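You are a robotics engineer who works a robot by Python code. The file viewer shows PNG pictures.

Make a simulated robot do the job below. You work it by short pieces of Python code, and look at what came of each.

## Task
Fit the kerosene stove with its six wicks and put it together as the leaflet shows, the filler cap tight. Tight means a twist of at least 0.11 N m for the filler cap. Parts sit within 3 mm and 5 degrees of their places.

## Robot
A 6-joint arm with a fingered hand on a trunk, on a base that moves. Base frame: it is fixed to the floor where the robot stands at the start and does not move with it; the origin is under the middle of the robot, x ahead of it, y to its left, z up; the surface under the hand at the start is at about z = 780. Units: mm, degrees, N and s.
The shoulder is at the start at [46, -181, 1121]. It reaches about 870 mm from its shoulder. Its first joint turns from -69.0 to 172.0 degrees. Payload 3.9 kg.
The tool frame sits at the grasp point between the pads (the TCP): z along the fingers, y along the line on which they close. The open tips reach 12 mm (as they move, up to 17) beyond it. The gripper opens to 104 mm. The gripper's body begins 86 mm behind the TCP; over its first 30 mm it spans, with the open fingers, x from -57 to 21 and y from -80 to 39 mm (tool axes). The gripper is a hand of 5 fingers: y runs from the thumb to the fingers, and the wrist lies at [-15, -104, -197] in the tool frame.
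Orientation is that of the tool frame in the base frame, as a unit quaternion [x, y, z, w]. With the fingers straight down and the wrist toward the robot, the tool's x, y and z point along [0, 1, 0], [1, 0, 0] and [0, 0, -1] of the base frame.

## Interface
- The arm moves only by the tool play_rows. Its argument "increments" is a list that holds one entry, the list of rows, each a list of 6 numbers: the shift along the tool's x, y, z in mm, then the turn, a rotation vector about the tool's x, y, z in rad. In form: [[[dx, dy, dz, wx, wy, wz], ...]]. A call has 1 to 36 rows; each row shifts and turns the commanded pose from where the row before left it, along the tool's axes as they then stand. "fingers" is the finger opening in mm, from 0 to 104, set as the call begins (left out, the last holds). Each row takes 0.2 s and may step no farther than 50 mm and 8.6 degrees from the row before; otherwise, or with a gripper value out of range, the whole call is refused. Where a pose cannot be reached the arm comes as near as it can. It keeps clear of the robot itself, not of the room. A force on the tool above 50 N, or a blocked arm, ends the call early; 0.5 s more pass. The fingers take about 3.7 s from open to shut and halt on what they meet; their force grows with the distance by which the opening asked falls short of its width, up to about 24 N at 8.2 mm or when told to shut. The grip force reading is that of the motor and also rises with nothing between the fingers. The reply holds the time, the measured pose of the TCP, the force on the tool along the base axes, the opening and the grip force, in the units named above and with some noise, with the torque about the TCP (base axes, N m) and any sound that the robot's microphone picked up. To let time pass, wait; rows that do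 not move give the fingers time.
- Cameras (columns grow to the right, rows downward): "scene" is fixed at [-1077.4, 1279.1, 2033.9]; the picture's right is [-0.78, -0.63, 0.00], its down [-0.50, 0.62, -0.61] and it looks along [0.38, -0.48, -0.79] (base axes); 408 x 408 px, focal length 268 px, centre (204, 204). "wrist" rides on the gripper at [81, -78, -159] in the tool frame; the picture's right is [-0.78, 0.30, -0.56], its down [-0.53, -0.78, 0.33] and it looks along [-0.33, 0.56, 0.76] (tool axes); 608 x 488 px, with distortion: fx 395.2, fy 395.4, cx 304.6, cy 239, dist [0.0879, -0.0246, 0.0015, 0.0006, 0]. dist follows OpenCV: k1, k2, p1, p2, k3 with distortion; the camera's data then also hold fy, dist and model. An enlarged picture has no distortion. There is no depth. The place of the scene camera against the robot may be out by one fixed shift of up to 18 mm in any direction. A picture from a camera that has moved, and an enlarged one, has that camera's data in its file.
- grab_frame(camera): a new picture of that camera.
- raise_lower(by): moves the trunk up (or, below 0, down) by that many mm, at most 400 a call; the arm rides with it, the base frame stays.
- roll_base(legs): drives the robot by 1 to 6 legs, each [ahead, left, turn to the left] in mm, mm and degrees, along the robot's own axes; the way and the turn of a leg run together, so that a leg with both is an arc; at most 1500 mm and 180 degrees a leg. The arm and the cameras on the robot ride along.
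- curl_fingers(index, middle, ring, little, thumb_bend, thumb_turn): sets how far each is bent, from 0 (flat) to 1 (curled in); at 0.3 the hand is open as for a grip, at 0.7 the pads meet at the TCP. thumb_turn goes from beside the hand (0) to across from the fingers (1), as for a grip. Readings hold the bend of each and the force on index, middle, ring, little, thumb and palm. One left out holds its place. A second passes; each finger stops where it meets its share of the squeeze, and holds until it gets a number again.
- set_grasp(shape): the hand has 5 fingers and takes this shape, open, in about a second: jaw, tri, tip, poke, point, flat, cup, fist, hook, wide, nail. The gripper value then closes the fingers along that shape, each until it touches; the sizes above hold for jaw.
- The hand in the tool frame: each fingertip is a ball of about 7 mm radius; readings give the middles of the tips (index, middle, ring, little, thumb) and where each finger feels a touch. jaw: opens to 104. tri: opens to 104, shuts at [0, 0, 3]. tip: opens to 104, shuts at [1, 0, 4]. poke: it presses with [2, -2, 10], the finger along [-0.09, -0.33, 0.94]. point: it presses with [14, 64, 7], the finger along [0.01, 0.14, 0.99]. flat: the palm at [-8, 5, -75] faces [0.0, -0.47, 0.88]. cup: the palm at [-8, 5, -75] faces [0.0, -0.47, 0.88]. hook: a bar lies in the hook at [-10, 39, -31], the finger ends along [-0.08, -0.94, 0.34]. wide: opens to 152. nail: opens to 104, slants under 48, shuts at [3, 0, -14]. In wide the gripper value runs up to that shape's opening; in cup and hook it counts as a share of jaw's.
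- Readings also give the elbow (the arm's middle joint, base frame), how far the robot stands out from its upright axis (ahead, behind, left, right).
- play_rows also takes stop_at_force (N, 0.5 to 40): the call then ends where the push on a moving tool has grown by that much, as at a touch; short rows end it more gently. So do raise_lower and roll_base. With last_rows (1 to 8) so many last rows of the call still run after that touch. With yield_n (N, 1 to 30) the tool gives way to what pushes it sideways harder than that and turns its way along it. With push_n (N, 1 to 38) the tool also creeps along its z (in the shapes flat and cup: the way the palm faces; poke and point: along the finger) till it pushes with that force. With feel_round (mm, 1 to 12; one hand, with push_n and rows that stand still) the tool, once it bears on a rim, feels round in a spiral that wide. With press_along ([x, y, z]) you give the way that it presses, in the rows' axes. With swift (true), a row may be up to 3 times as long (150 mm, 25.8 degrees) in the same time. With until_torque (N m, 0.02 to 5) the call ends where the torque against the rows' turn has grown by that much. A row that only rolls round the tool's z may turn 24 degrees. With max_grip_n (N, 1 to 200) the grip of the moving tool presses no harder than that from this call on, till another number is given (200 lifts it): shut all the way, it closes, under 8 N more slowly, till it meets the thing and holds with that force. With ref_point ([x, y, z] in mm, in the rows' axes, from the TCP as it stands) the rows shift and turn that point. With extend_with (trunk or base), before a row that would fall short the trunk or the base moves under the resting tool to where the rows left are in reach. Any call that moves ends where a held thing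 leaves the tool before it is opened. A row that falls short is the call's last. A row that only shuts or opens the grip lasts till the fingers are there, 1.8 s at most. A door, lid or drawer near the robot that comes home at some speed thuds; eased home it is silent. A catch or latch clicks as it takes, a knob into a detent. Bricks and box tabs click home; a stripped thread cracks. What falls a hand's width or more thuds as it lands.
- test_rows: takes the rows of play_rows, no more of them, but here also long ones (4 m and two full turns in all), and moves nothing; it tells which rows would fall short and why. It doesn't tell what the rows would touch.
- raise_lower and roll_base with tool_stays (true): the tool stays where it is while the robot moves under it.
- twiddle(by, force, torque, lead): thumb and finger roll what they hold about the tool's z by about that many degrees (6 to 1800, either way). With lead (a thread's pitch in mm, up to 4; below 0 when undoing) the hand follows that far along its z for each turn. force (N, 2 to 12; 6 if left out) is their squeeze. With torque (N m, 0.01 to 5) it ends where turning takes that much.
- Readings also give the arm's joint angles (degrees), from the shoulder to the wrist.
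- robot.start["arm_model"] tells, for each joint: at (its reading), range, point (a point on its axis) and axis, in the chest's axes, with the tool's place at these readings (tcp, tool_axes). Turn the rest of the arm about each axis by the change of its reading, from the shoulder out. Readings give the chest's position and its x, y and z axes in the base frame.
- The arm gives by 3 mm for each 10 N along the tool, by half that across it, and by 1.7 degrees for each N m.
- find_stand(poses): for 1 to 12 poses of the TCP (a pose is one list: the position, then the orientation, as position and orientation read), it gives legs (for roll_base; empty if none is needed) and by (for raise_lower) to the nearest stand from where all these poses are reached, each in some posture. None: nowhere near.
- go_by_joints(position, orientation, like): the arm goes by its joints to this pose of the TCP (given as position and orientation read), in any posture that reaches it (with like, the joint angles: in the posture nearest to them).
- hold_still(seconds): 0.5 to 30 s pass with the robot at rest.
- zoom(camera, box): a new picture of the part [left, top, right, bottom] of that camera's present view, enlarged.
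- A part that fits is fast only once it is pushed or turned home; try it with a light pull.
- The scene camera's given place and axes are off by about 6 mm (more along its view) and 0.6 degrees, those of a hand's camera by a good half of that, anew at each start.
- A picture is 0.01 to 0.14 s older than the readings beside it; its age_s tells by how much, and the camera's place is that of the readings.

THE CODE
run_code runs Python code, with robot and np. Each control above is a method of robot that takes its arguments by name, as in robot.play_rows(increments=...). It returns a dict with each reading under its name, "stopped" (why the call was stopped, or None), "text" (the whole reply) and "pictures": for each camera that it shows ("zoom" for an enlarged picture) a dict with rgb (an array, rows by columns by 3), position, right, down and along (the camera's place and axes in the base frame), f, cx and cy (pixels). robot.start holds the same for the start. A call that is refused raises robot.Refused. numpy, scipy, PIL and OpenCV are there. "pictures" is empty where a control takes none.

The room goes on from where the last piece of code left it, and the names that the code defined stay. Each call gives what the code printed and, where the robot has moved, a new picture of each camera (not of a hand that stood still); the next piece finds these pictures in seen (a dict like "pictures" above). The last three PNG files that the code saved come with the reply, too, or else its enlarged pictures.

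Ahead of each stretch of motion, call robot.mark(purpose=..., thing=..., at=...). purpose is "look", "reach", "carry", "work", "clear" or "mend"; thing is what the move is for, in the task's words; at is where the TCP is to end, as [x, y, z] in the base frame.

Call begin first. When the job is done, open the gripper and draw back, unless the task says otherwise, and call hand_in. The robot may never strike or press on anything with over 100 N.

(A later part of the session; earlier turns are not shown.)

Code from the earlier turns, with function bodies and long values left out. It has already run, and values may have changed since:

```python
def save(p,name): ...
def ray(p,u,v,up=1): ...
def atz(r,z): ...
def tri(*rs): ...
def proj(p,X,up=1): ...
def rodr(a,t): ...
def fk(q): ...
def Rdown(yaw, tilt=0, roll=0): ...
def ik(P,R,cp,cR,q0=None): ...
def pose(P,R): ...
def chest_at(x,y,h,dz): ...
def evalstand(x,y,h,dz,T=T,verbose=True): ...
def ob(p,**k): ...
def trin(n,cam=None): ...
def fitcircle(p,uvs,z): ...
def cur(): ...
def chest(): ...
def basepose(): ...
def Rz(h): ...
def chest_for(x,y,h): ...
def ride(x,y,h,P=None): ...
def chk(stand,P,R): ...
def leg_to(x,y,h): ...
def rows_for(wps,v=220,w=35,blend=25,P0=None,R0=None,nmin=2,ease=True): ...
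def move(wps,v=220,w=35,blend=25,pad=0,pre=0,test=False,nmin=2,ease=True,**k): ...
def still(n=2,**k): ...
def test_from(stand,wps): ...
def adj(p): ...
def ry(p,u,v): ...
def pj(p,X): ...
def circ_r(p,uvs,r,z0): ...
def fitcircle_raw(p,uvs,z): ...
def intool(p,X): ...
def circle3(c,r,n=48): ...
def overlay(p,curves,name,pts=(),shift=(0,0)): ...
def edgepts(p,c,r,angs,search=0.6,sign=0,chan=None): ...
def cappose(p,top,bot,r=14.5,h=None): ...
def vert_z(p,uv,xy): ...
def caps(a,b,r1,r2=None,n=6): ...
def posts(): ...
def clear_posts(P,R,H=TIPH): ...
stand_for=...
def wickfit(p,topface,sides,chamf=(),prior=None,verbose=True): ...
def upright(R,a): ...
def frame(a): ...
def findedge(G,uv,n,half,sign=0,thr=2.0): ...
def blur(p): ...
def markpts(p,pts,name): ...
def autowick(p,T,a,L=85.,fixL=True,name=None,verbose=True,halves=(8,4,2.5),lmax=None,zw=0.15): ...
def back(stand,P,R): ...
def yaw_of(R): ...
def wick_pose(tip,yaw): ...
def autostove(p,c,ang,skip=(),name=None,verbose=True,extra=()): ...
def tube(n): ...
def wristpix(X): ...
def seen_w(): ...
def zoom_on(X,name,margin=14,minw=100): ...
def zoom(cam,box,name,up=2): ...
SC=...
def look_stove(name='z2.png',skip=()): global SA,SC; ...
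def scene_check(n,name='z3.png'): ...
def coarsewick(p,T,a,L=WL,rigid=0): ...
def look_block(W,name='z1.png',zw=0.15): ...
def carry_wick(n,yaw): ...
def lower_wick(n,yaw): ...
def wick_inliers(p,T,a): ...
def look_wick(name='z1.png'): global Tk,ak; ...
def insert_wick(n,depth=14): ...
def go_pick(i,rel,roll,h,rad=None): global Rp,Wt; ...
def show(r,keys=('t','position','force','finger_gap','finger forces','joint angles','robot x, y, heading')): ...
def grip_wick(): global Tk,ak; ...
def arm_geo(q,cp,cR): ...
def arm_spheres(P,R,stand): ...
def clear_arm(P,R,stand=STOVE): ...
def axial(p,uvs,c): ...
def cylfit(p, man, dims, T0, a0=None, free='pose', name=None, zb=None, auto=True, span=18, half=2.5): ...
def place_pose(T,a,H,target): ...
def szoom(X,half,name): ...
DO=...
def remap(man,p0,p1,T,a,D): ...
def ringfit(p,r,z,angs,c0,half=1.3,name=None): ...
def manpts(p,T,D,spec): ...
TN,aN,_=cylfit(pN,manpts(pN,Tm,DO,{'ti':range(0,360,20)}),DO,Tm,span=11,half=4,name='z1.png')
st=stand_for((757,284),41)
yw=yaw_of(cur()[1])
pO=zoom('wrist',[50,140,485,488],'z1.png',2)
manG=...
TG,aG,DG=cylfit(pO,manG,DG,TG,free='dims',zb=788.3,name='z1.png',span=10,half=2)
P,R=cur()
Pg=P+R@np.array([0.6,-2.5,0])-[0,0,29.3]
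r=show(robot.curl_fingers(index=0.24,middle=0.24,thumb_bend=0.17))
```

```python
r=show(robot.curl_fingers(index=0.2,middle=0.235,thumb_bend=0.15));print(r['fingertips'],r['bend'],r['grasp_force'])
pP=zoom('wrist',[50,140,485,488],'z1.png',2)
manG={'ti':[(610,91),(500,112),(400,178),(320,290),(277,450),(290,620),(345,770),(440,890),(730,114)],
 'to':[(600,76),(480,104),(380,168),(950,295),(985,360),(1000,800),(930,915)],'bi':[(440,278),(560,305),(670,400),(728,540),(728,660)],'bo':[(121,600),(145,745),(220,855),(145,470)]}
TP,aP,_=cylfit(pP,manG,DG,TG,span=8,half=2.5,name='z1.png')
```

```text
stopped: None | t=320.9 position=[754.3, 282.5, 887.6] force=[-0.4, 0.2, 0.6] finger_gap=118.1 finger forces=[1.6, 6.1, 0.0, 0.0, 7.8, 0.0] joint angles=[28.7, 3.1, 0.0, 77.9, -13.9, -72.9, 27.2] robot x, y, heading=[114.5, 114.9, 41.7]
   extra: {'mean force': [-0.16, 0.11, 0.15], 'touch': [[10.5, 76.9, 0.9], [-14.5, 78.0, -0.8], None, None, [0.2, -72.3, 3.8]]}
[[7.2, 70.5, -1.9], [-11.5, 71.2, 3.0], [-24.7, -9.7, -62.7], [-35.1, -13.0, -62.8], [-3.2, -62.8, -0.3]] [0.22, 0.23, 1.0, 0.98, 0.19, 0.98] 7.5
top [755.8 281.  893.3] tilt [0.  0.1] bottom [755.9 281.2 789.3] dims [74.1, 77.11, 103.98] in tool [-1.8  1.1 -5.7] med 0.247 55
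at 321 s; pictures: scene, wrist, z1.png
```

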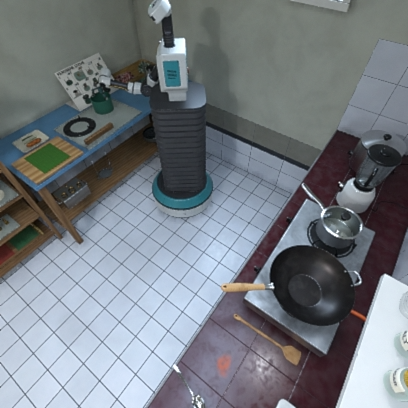

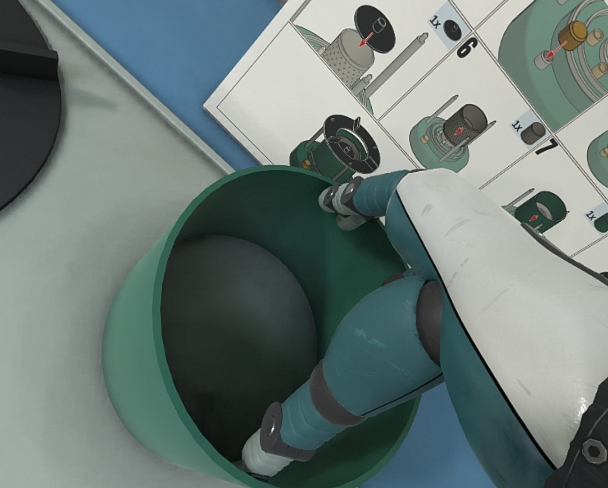

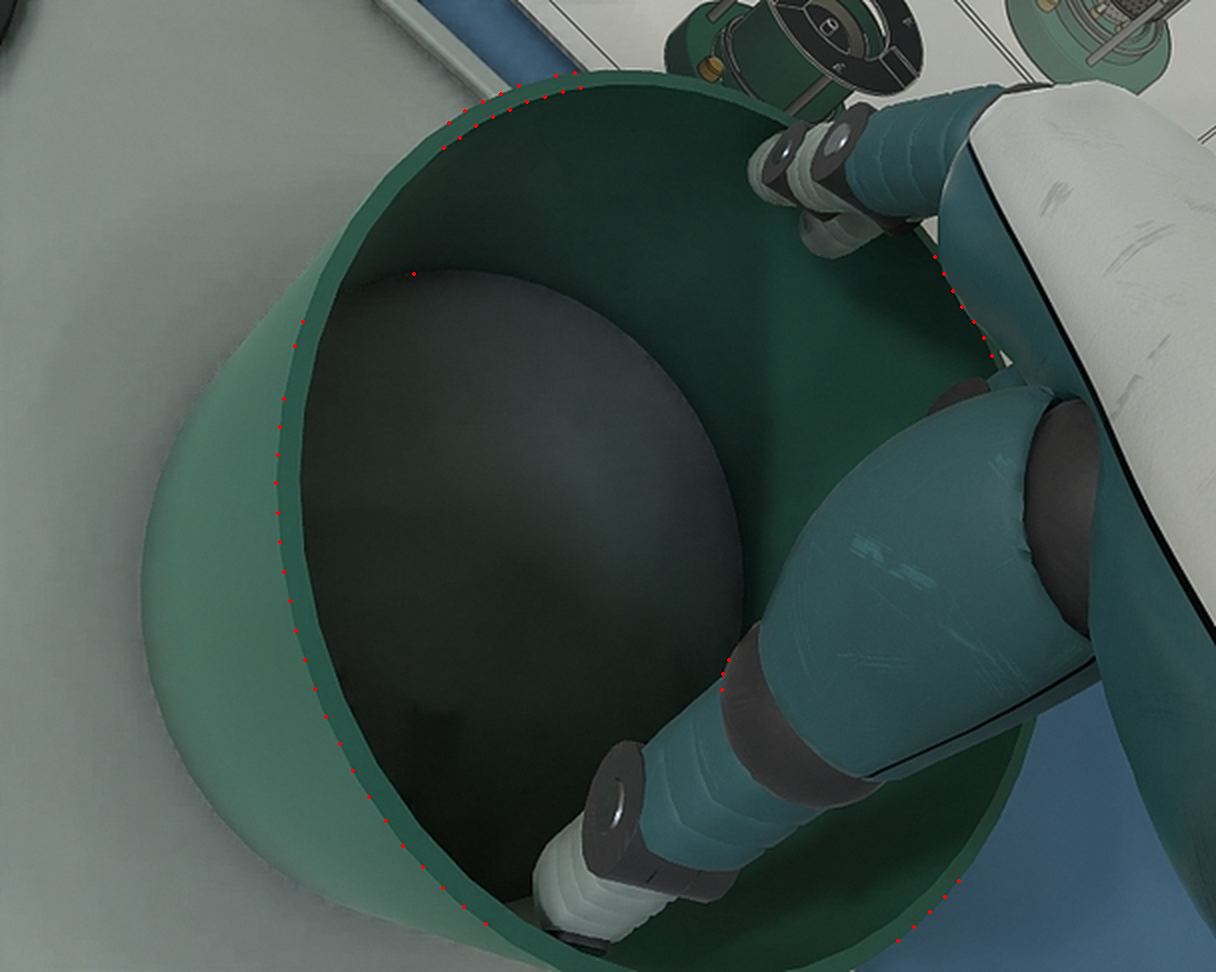

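```python
manG={'ti':[(630,85),(520,107),(420,172),(340,292),(302,450),(315,620),(368,755),(470,878),(740,106)],
 'to':[(620,70),(500,95),(400,160),(1010,800),(940,905)],'bi':[(460,270),(570,295),(680,388),(740,540),(742,610)],'bo':[(141,590),(165,735),(240,845),(165,465)]}
TP,aP,_=cylfit(pP,manG,DG,TG,span=8,half=2.5)
P,R=cur()
robot.mark(purpose='carry',thing='green shield',at=[float(SC[0]),float(SC[1]),950.])
r=move([(P+[0,0,9],None)],v=20,pad=4);print(r['fingertips'],r['bend'])
pQ=zoom('wrist',[50,140,485,488],'z1.png',2)
TQ,aQ,_=cylfit(pQ,remap(manG,pP,pQ,TP,aP,DG),DG,TP+[0,0,9],span=8,half=2.5,name='z1.png')
p=szoom((757,284,870),16,'z2.png')
```

```text
top [758.6 279.8 893.7] tilt [0.1 0.2] bottom [758.8 280.1 789.7] dims [74.1, 77.11, 103.98] in tool [-3.7  3.5 -6.1] med 0.052 123
stopped: None | t=322.6 position=[754.7, 284.4, 897.9] force=[0.5, -0.1, -1.5] finger_gap=118.1 finger forces=[1.8, 6.2, 0.1, 0.0, 7.9, 0.0] joint angles=[29.3, 3.1, 0.0, 79.0, -13.8, -74.5, 26.7] robot x, y, heading=[114.5, 114.9, 41.7]
   extra: {'mean force': [0.27, -0.33, -1.74], 'touch': [[10.7, 77.1, 1.3], [-14.5, 78.4, -1.7], None, None, [-0.9, -71.2, 4.1]]}
[[7.2, 70.5, -1.9], [-11.5, 71.2, 3.0], [-24.7, -9.7, -62.7], [-35.1, -13.0, -62.8], [-3.0, -63.0, -0.1]] [0.21, 0.23, 1.0, 0.98, 0.19, 0.98]
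top [759.2 281.6 904. ] tilt [ 0.5 -0.2] bottom [760.1 281.2 800. ] dims [74.1, 77.11, 103.98] in tool [-3.8  3.7 -6.1] med 0.045 122
at 323 s; pictures: scene, wrist, z1.png, z2.png
```

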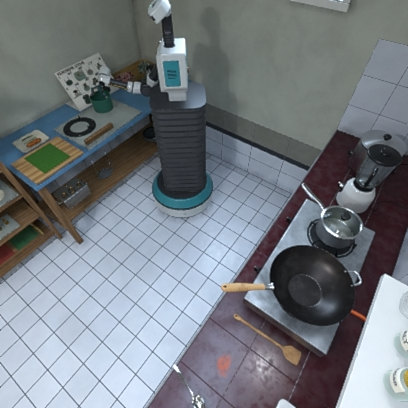

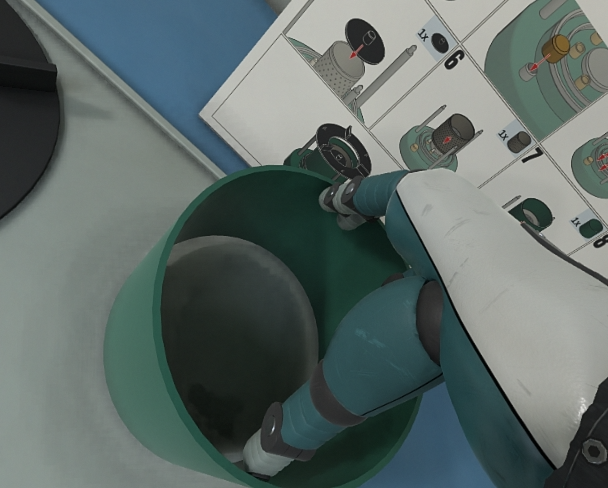

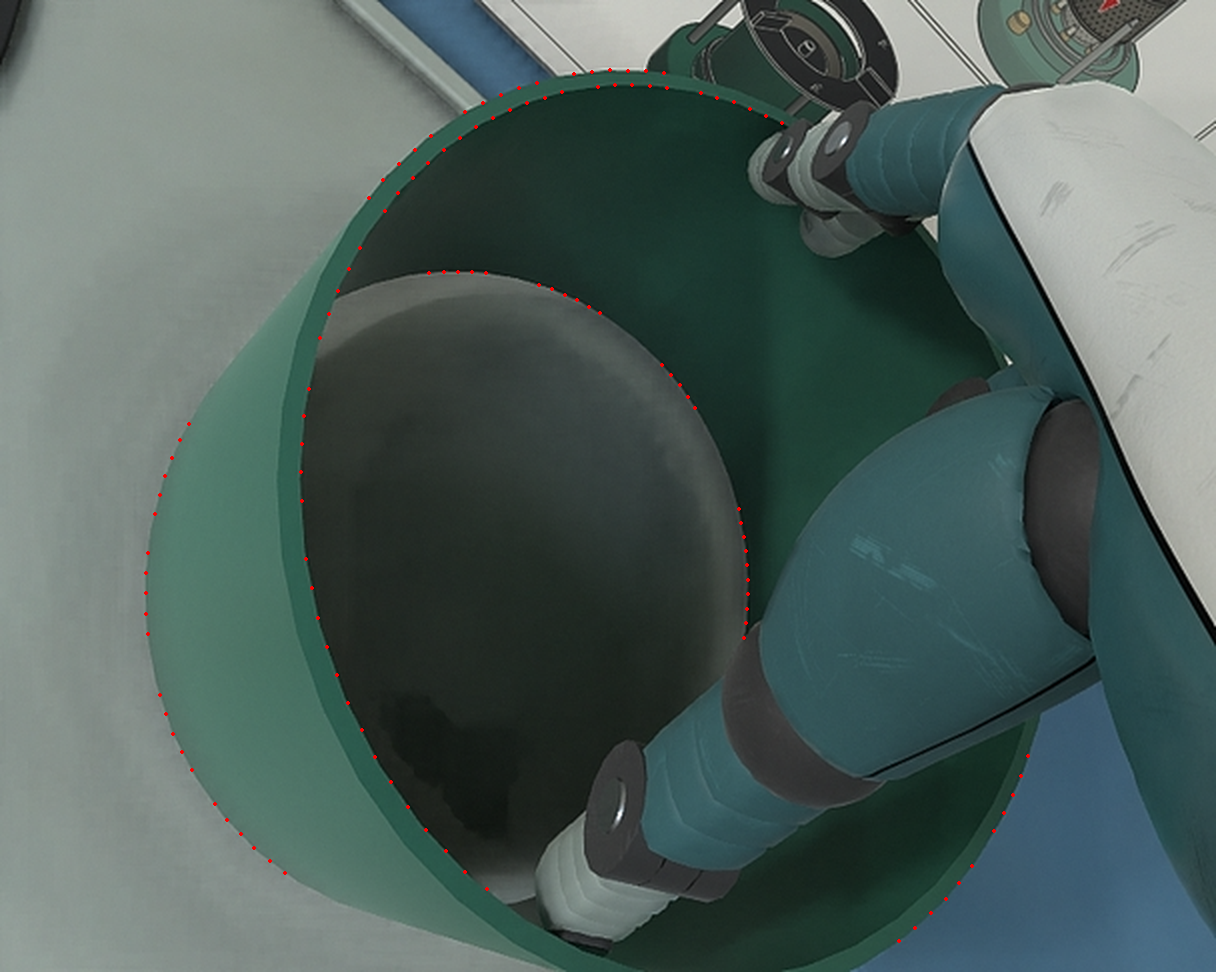

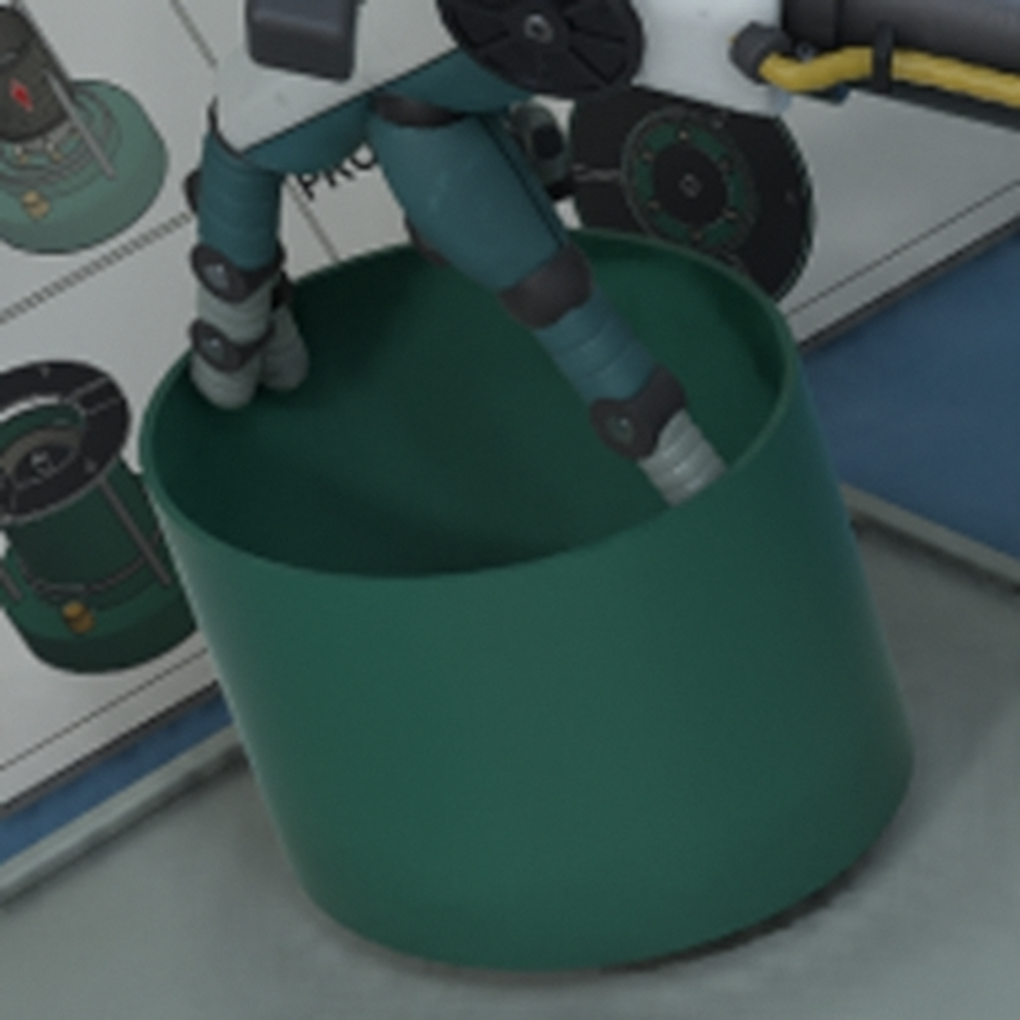

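```python
P,R=cur()
r=move([((P[0],P[1],1101),None)],v=120);print(r['fingertips'],r['bend'])
pQ=zoom('wrist',[50,140,485,488],'z1.png',2)
TQ,aQ,_=cylfit(pQ,remap(manG,pP,pQ,TP,aP,DG),DG,cur()[0]+[0,0,6],span=8,half=2.5,name='z1.png')
off=TQ-cur()[0]
for h in (7,8):
    o=Rz(h-basepose()[2])@off;print(stand_for(SC[:2]-o[:2],h))
```

```text
stopped: None | t=325.8 position=[753.5, 284.2, 1099.6] force=[-0.3, -0.5, -2.5] finger_gap=118.1 finger forces=[1.9, 6.2, 0.1, 0.0, 7.9, 0.1] joint angles=[46.9, 3.5, 0.0, 90.8, -13.4, -102.8, 18.9] robot x, y, heading=[114.5, 114.9, 41.7]
   extra: {'touch': [[11.1, 77.4, 0.9], [-14.0, 77.6, -1.4], None, None, [-0.7, -70.9, 4.9]]}
[[7.2, 70.5, -1.9], [-11.5, 71.2, 3.0], [-24.7, -9.7, -62.7], [-35.1, -13.0, -62.8], [-3.0, -63.0, -0.1]] [0.21, 0.23, 1.0, 0.98, 0.19, 0.98]
top [ 758.1  281.5 1105.7] tilt [ 0.6 -0.3] bottom [ 759.1  280.9 1001.7] dims [74.1, 77.11, 103.98] in tool [-3.8  3.8 -6.1] med 0.054 116
(np.float64(67.72753838953065), np.float64(-0.4998383604374794), 7)
(np.float64(63.81830942453723), np.float64(-11.424132322512776), 8)
at 326 s; pictures: scene, wrist, z1.png
```

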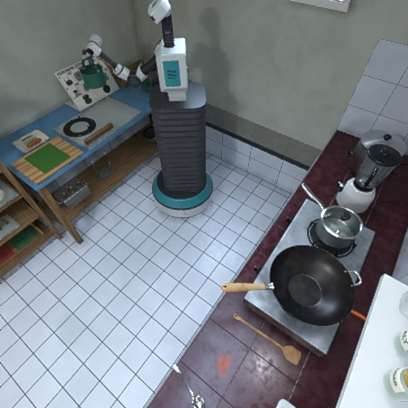

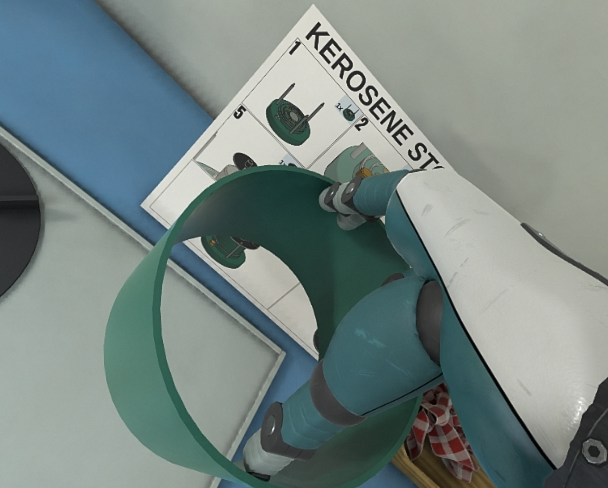

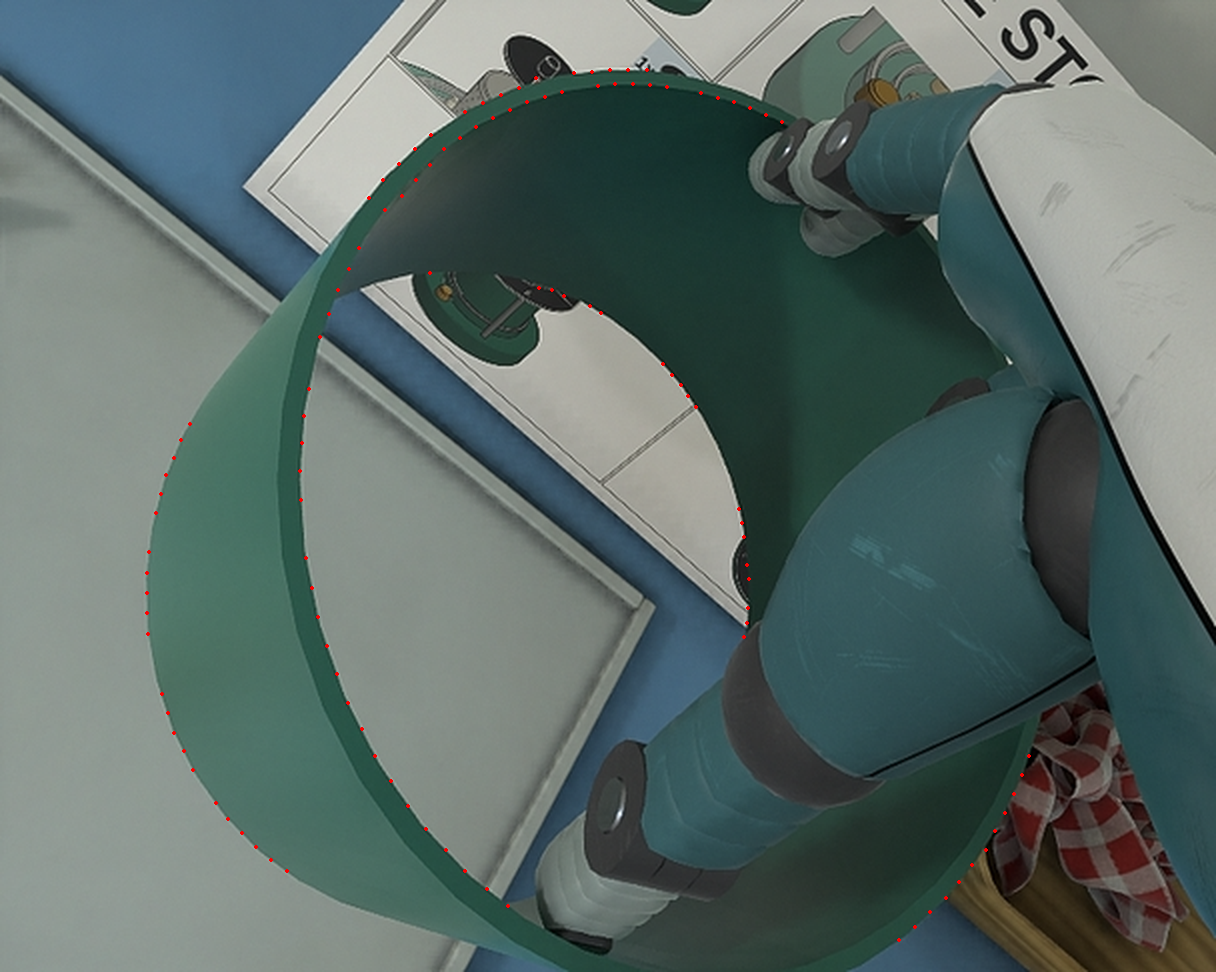

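```python
show(robot.roll_base(legs=[leg_to(63.8,-11.4,8)]))
pR=zoom('wrist',[30,140,465,488],'z1.png',2)
TR,aR,_=cylfit(pR,remap(manG,pP,pR,TP,aP,DG),DG,cur()[0]+[0,0,6],span=8,half=2.5)
overlay(pR,[circle3(SC-[0,0,4],80),circle3(SC-[0,0,4],84.3),circle3(TN,58.96),circle3(TR,74.1),circle3(TR+aR*104,77.1)],'z1.png')
c2,r2=ringfit(pR,80,856.6,np.arange(50,175,3),SC)
p=szoom((SC[0],SC[1],980),18,'z2.png')
```

```text
stopped: None | t=328.2 position=[686.9, -225.1, 1099.6] force=[0.1, 0.3, -2.7] finger_gap=118.4 finger forces=[1.8, 6.2, 0.0, 0.0, 7.9, 0.1] joint angles=[46.9, 3.5, 0.0, 90.9, -13.3, -102.8, 18.9] robot x, y, heading=[62.5, -4.6, 7.4]
   extra: {'touch': [[10.4, 78.4, 0.5], [-15.1, 77.9, -1.4], None, None, [-1.5, -70.9, 4.6]]}
top [ 688.7 -229.8 1106. ] tilt [-0.1 -0.6] bottom [ 688.4 -230.9 1002.1] dims [74.1, 77.11, 103.98] in tool [-3.8  3.2 -6.4] med 0.12 89
ring [ 691.5 -231.   856.6] 80.06 0.057 42
at 328 s; pictures: scene, wrist, z1.png, z2.png
```

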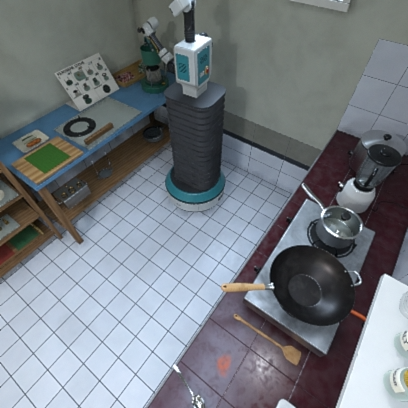

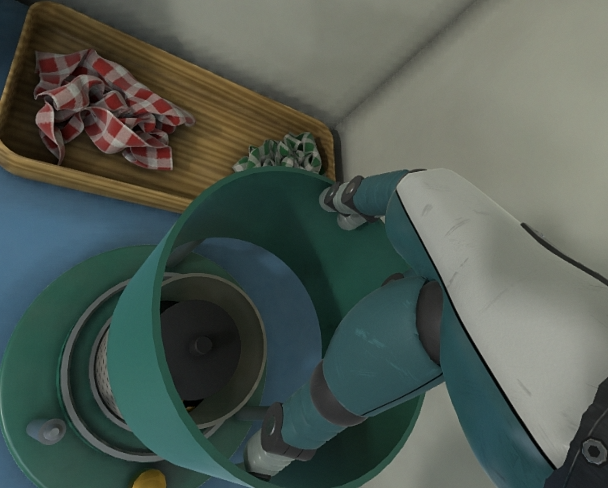

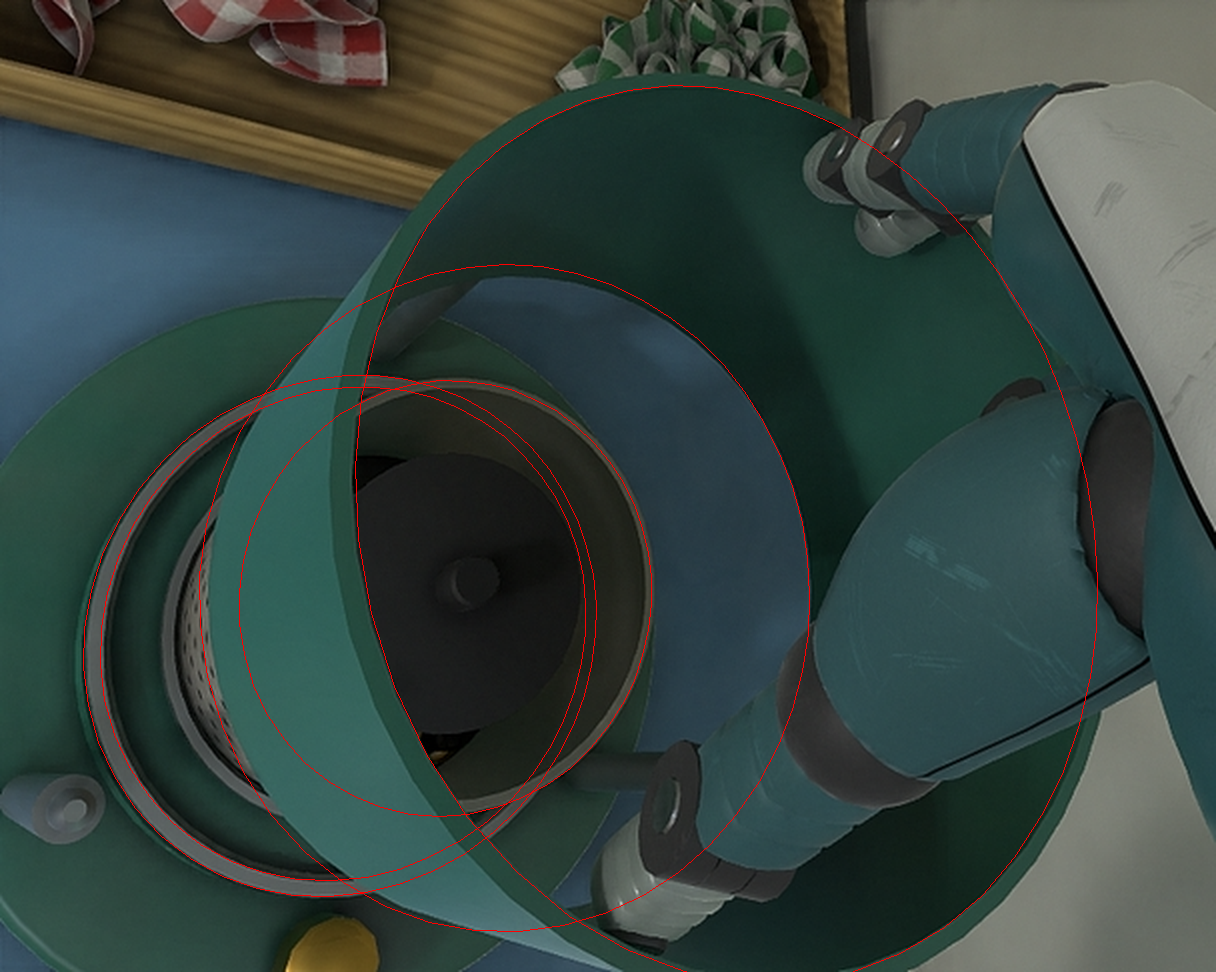

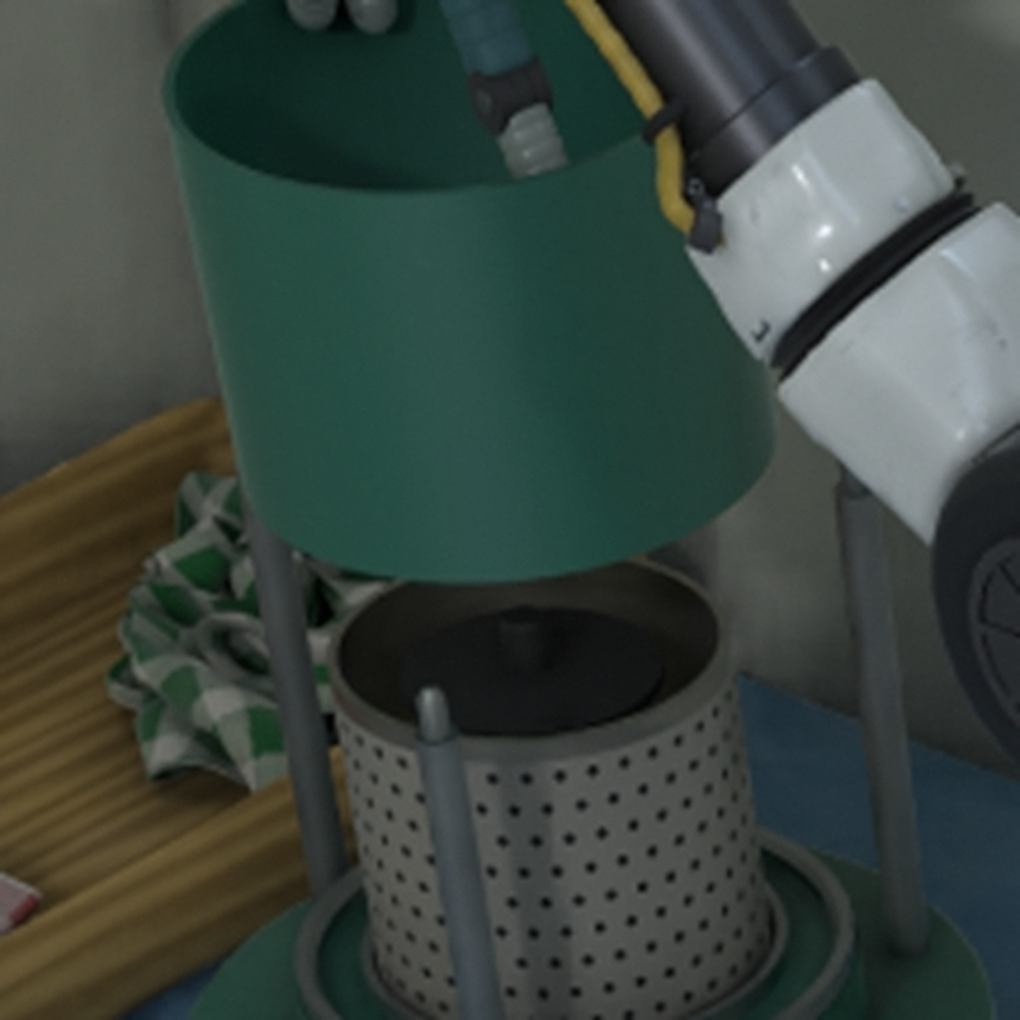

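```python
manG2={'ti':[(690,86),(580,106),(478,172),(396,292),(357,450),(370,620),(424,755),(526,878),(800,107)],
 'to':[(680,72),(555,100),(456,162),(1068,800),(996,905)],'bi':[(520,276),(640,303),(745,392),(806,540),(808,610)],'bo':[(208,600),(230,725),(300,840),(230,475)]}
TR,aR,_=cylfit(pR,manG2,DG,cur()[0]+[0,0,6],span=8,half=2.5,name='z0.png')
Pn,Rn=place_pose(TR,aR,DG[2],(691.4,-230.4,850.6));print(Pn)
robot.mark(purpose='carry',thing='green shield',at=[float(x) for x in Pn])
r=move([(Pn+[0,0,120],Rn),(Pn+[0,0,16],Rn)],v=100,pad=1)
pS=zoom('wrist',[30,140,465,488],'z1.png',2)
TS2,aS2,_=cylfit(pS,remap(manG2,pR,pS,TR,aR,DG),DG,cur()[0]+[0,0,6],span=8,half=2,name='z1.png')
c2,r2=ringfit(pS,80,856.6,np.arange(45,175,3),SC,name='z2.png')
p=szoom((SC[0],SC[1],910),15,'z3.png')
```

```text
top [ 689.2 -230.  1105.6] tilt [-0.2 -1.6] bottom [ 688.9 -232.9 1001.7] dims [74.1, 77.11, 103.98] in tool [-3.8  3.8 -6. ] med 0.058 116
[ 689.1 -225.3  948.7]
stopped: None | t=330.4 position=[689.4, -226.1, 966.0] force=[-0.7, -1.3, -2.2] finger_gap=118.4 finger forces=[1.9, 6.0, 0.0, 0.1, 7.9, 0.0] joint angles=[33.2, 4.3, 0.0, 86.3, -10.8, -85.0, 24.6] robot x, y, heading=[62.5, -4.6, 7.4]
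   extra: {'touch': [[11.0, 78.3, 1.0], [-15.4, 78.1, -0.6], None, None, [-0.9, -71.0, 4.9]]}
top [ 691.7 -231.2  971.9] tilt [0.2 0.1] bottom [ 692.  -231.   867.9] dims [74.1, 77.11, 103.98] in tool [-3.9  3.9 -6. ] med 0.039 98
ring [ 692.1 -230.9  856.6] 79.98 0.044 41
at 330 s; pictures: scene, wrist, z1.png, z2.png, z3.png
```

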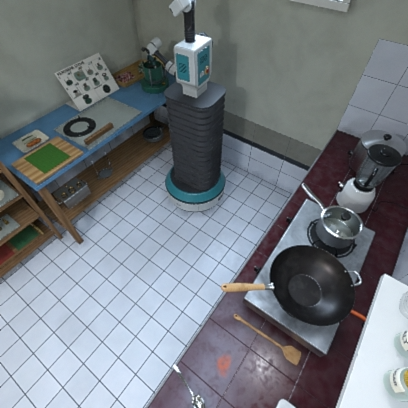

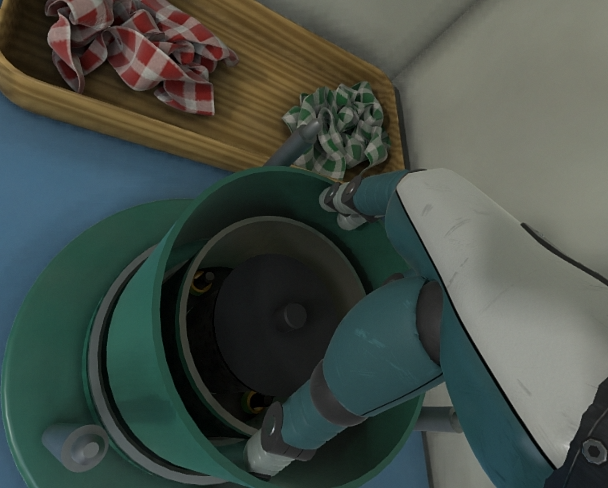

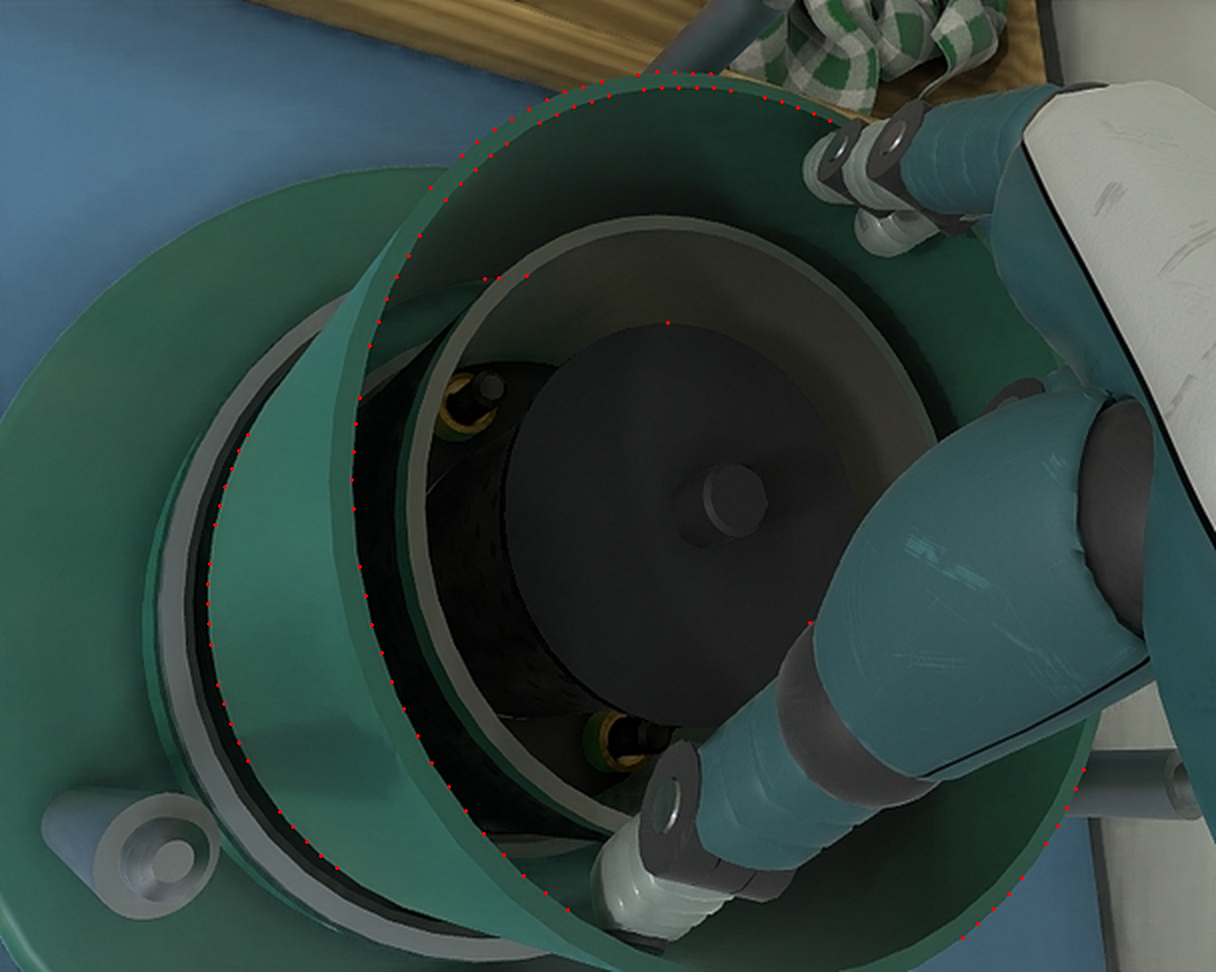

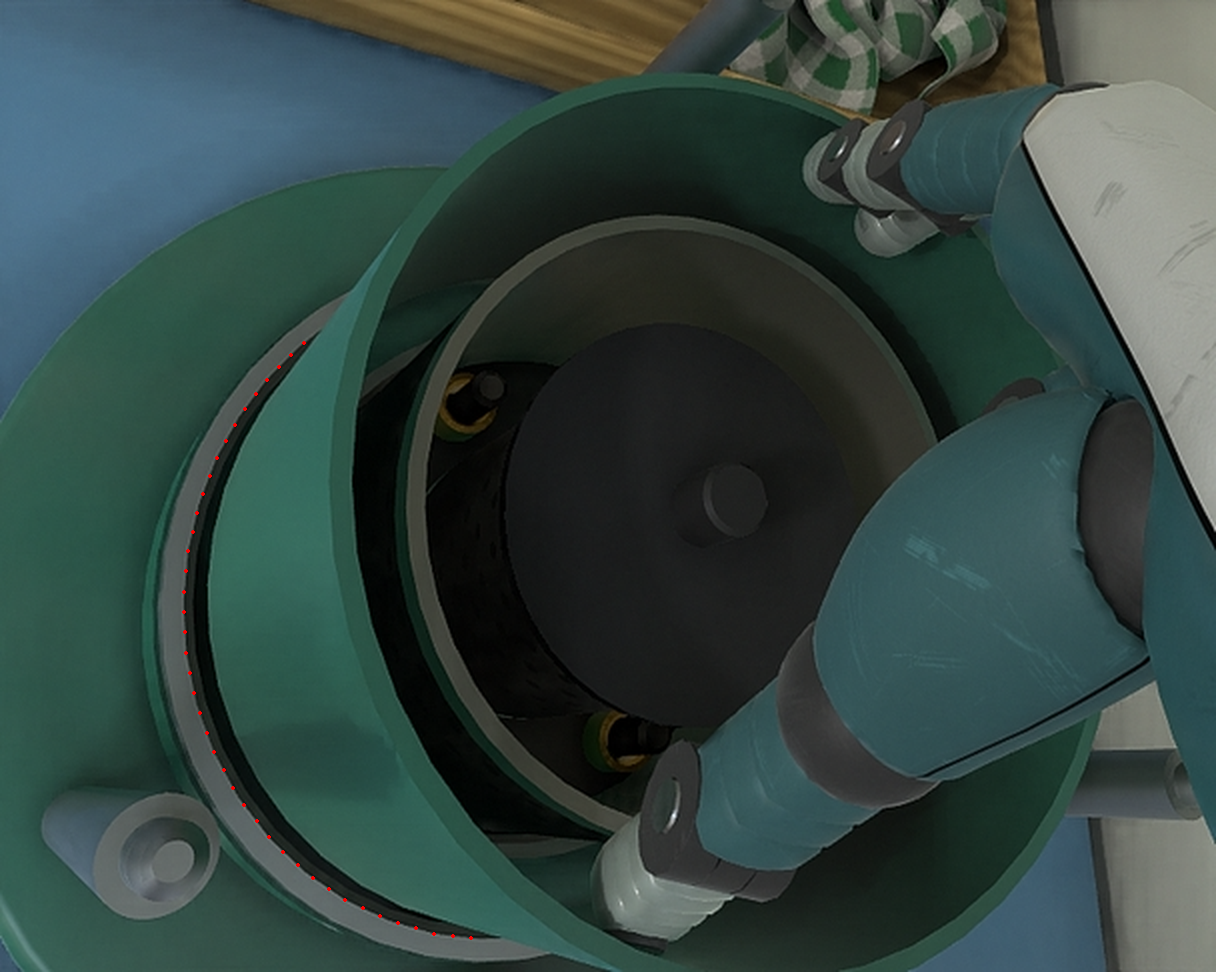

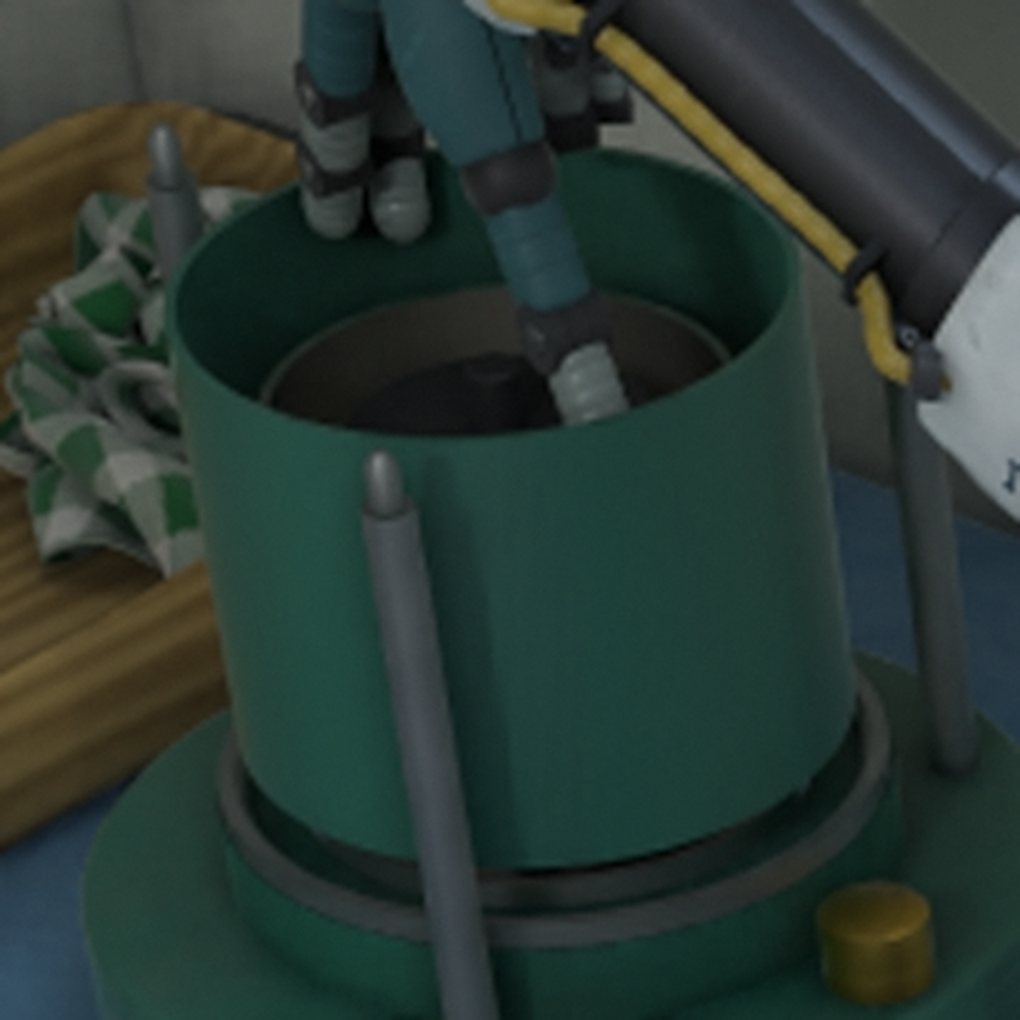

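```python
P,R=cur()
r=move([(P+[0.1,0.1,-18.6],None)],v=16,stop_at_force=3.5,pad=2)
print(r['fingertips'])
pS=zoom('wrist',[30,140,465,488],'z1.png',2)
TS2,aS2,_=cylfit(pS,remap(manG2,pR,pS,TR,aR,DG),DG,cur()[0]+[0,0,6],span=8,half=2)
TN2,aN2,_=cylfit(pS,manpts(pS,TN,DO,{'ti':range(0,150,20)}),DO,TN,span=11,half=4,free='pos')
p=szoom((SC[0],SC[1],910),15,'z3.png')
```

```text
stopped: stopped in row 9: the force on the tool changed by as much as was asked; the commanded pose now lies on the row's line, as far along as the tool got | t=332.7 position=[690.3, -224.2, 950.0] force=[-2.0, -0.2, -0.5] finger_gap=118.4 finger forces=[2.8, 6.6, 0.0, 0.0, 8.1, 0.0] joint angles=[32.2, 4.1, 0.0, 84.7, -11.1, -82.3, 25.2] robot x, y, heading=[62.5, -4.6, 7.4]
   extra: {'touch': [[11.3, 77.9, 1.3], [-15.0, 78.2, -0.8], None, None, [-1.1, -70.8, 4.1]], 'stopped in row 9': "the force on the tool changed by as much as was asked; the commanded pose now lies on the row's line, as far along as the tool got"}
[[7.2, 70.5, -1.9], [-11.1, 71.0, 1.9], [-24.7, -9.7, -62.7], [-35.1, -13.0, -62.8], [-3.0, -63.0, -0.1]]
top [ 692.6 -229.5  955.9] tilt [0.1 0.1] bottom [ 692.7 -229.3  851.9] dims [74.1, 77.11, 103.98] in tool [-4.   3.9 -6. ] med 0.052 98
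top [ 692.3 -230.4  945.8] tilt [0. 0.] bottom [ 692.3 -230.4  851.6] dims [55.94, 58.96, 94.16] in tool [-5.2  4.   4.1] med 0.026 54
at 333 s; pictures: scene, wrist, z1.png, z3.png
```

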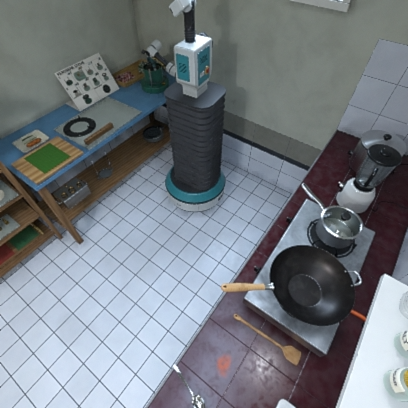

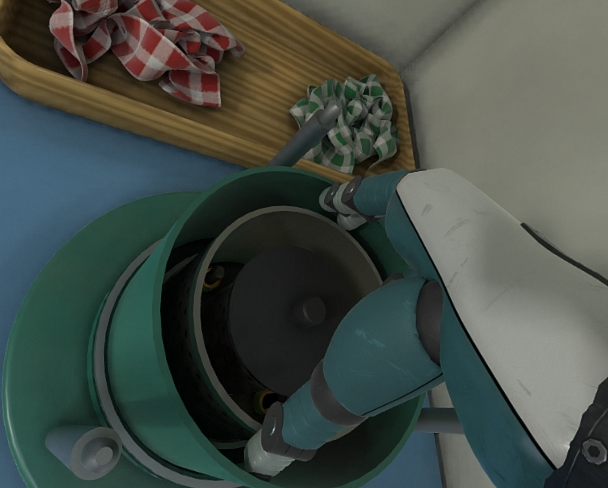

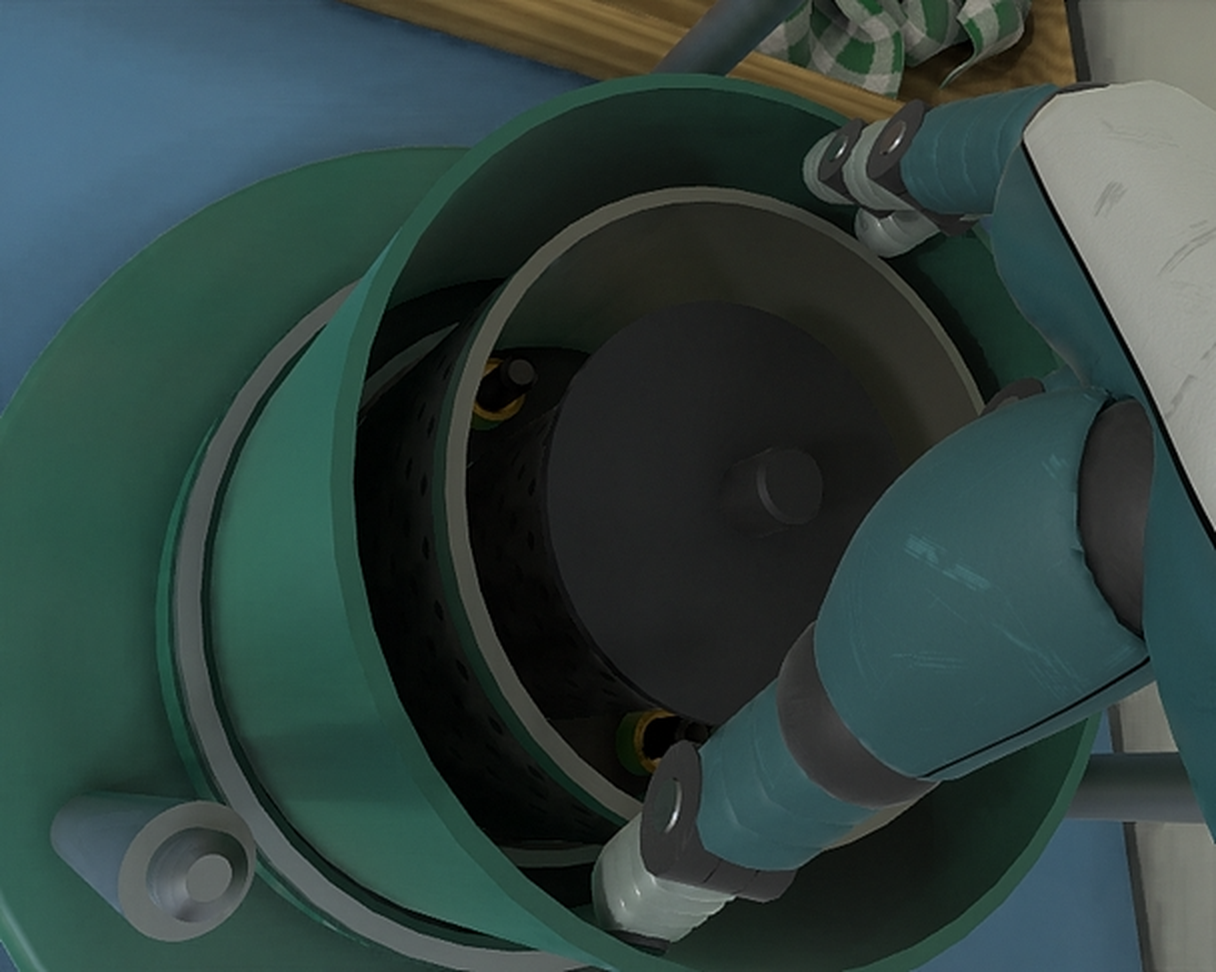

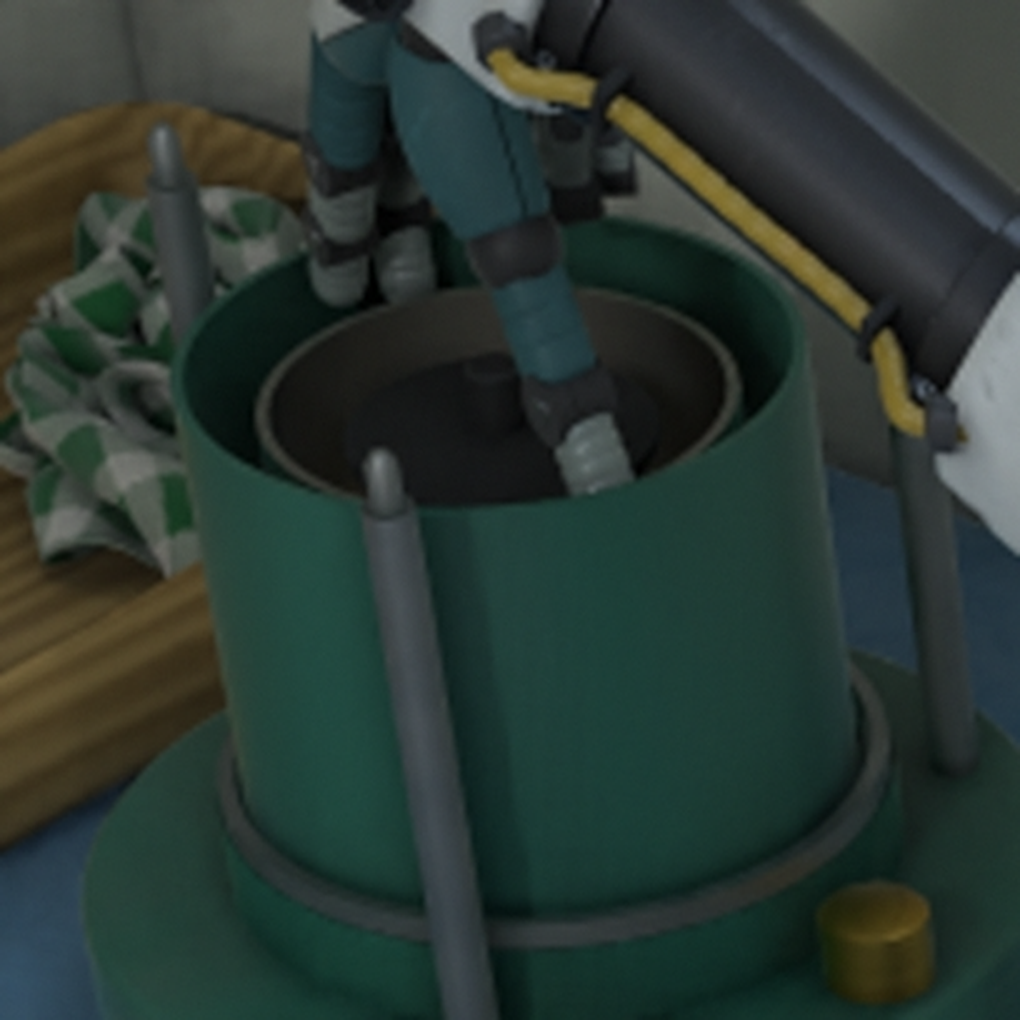

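```python
P,R=cur()
robot.mark(purpose='clear',thing='green shield',at=[float(P[0]),float(P[1]),1020.])
r=show(robot.curl_fingers(index=0.218,middle=0.245,thumb_bend=0.265));print(r['fingertips'],r['bend'])
if max(r['finger forces'])<0.6:
    r=move([((P[0],P[1],1020),None)],v=120)
    pT=zoom_on(np.vstack([circle3(np.r_[SC[:2],955],80),circle3(np.r_[SC[:2],980],110)]),'z1.png')
    p=szoom((SC[0],SC[1],910),15,'z3.png')
```

```text
stopped: None | t=334.0 position=[690.4, -223.9, 950.1] force=[-1.9, 0.4, 0.7] finger_gap=117.2 finger forces=[1.8, 0.1, 0.0, 0.1, 1.2, 0.0] joint angles=[32.2, 4.1, 0.0, 84.6, -11.1, -82.4, 25.2] robot x, y, heading=[62.5, -4.6, 7.4]
   extra: {'mean force': [-1.44, -0.49, 0.21], 'touch': [[11.3, 78.4, -0.5], None, None, None, [0.6, -63.9, 5.5]]}
[[7.2, 70.5, -1.9], [-11.3, 70.2, 2.6], [-24.4, -10.2, -62.7], [-35.5, -9.8, -67.3], [-1.1, -61.9, 1.3]] [0.21, 0.24, 1.0, 1.0, 0.19, 0.97]
at 334 s; pictures: scene, wrist
```

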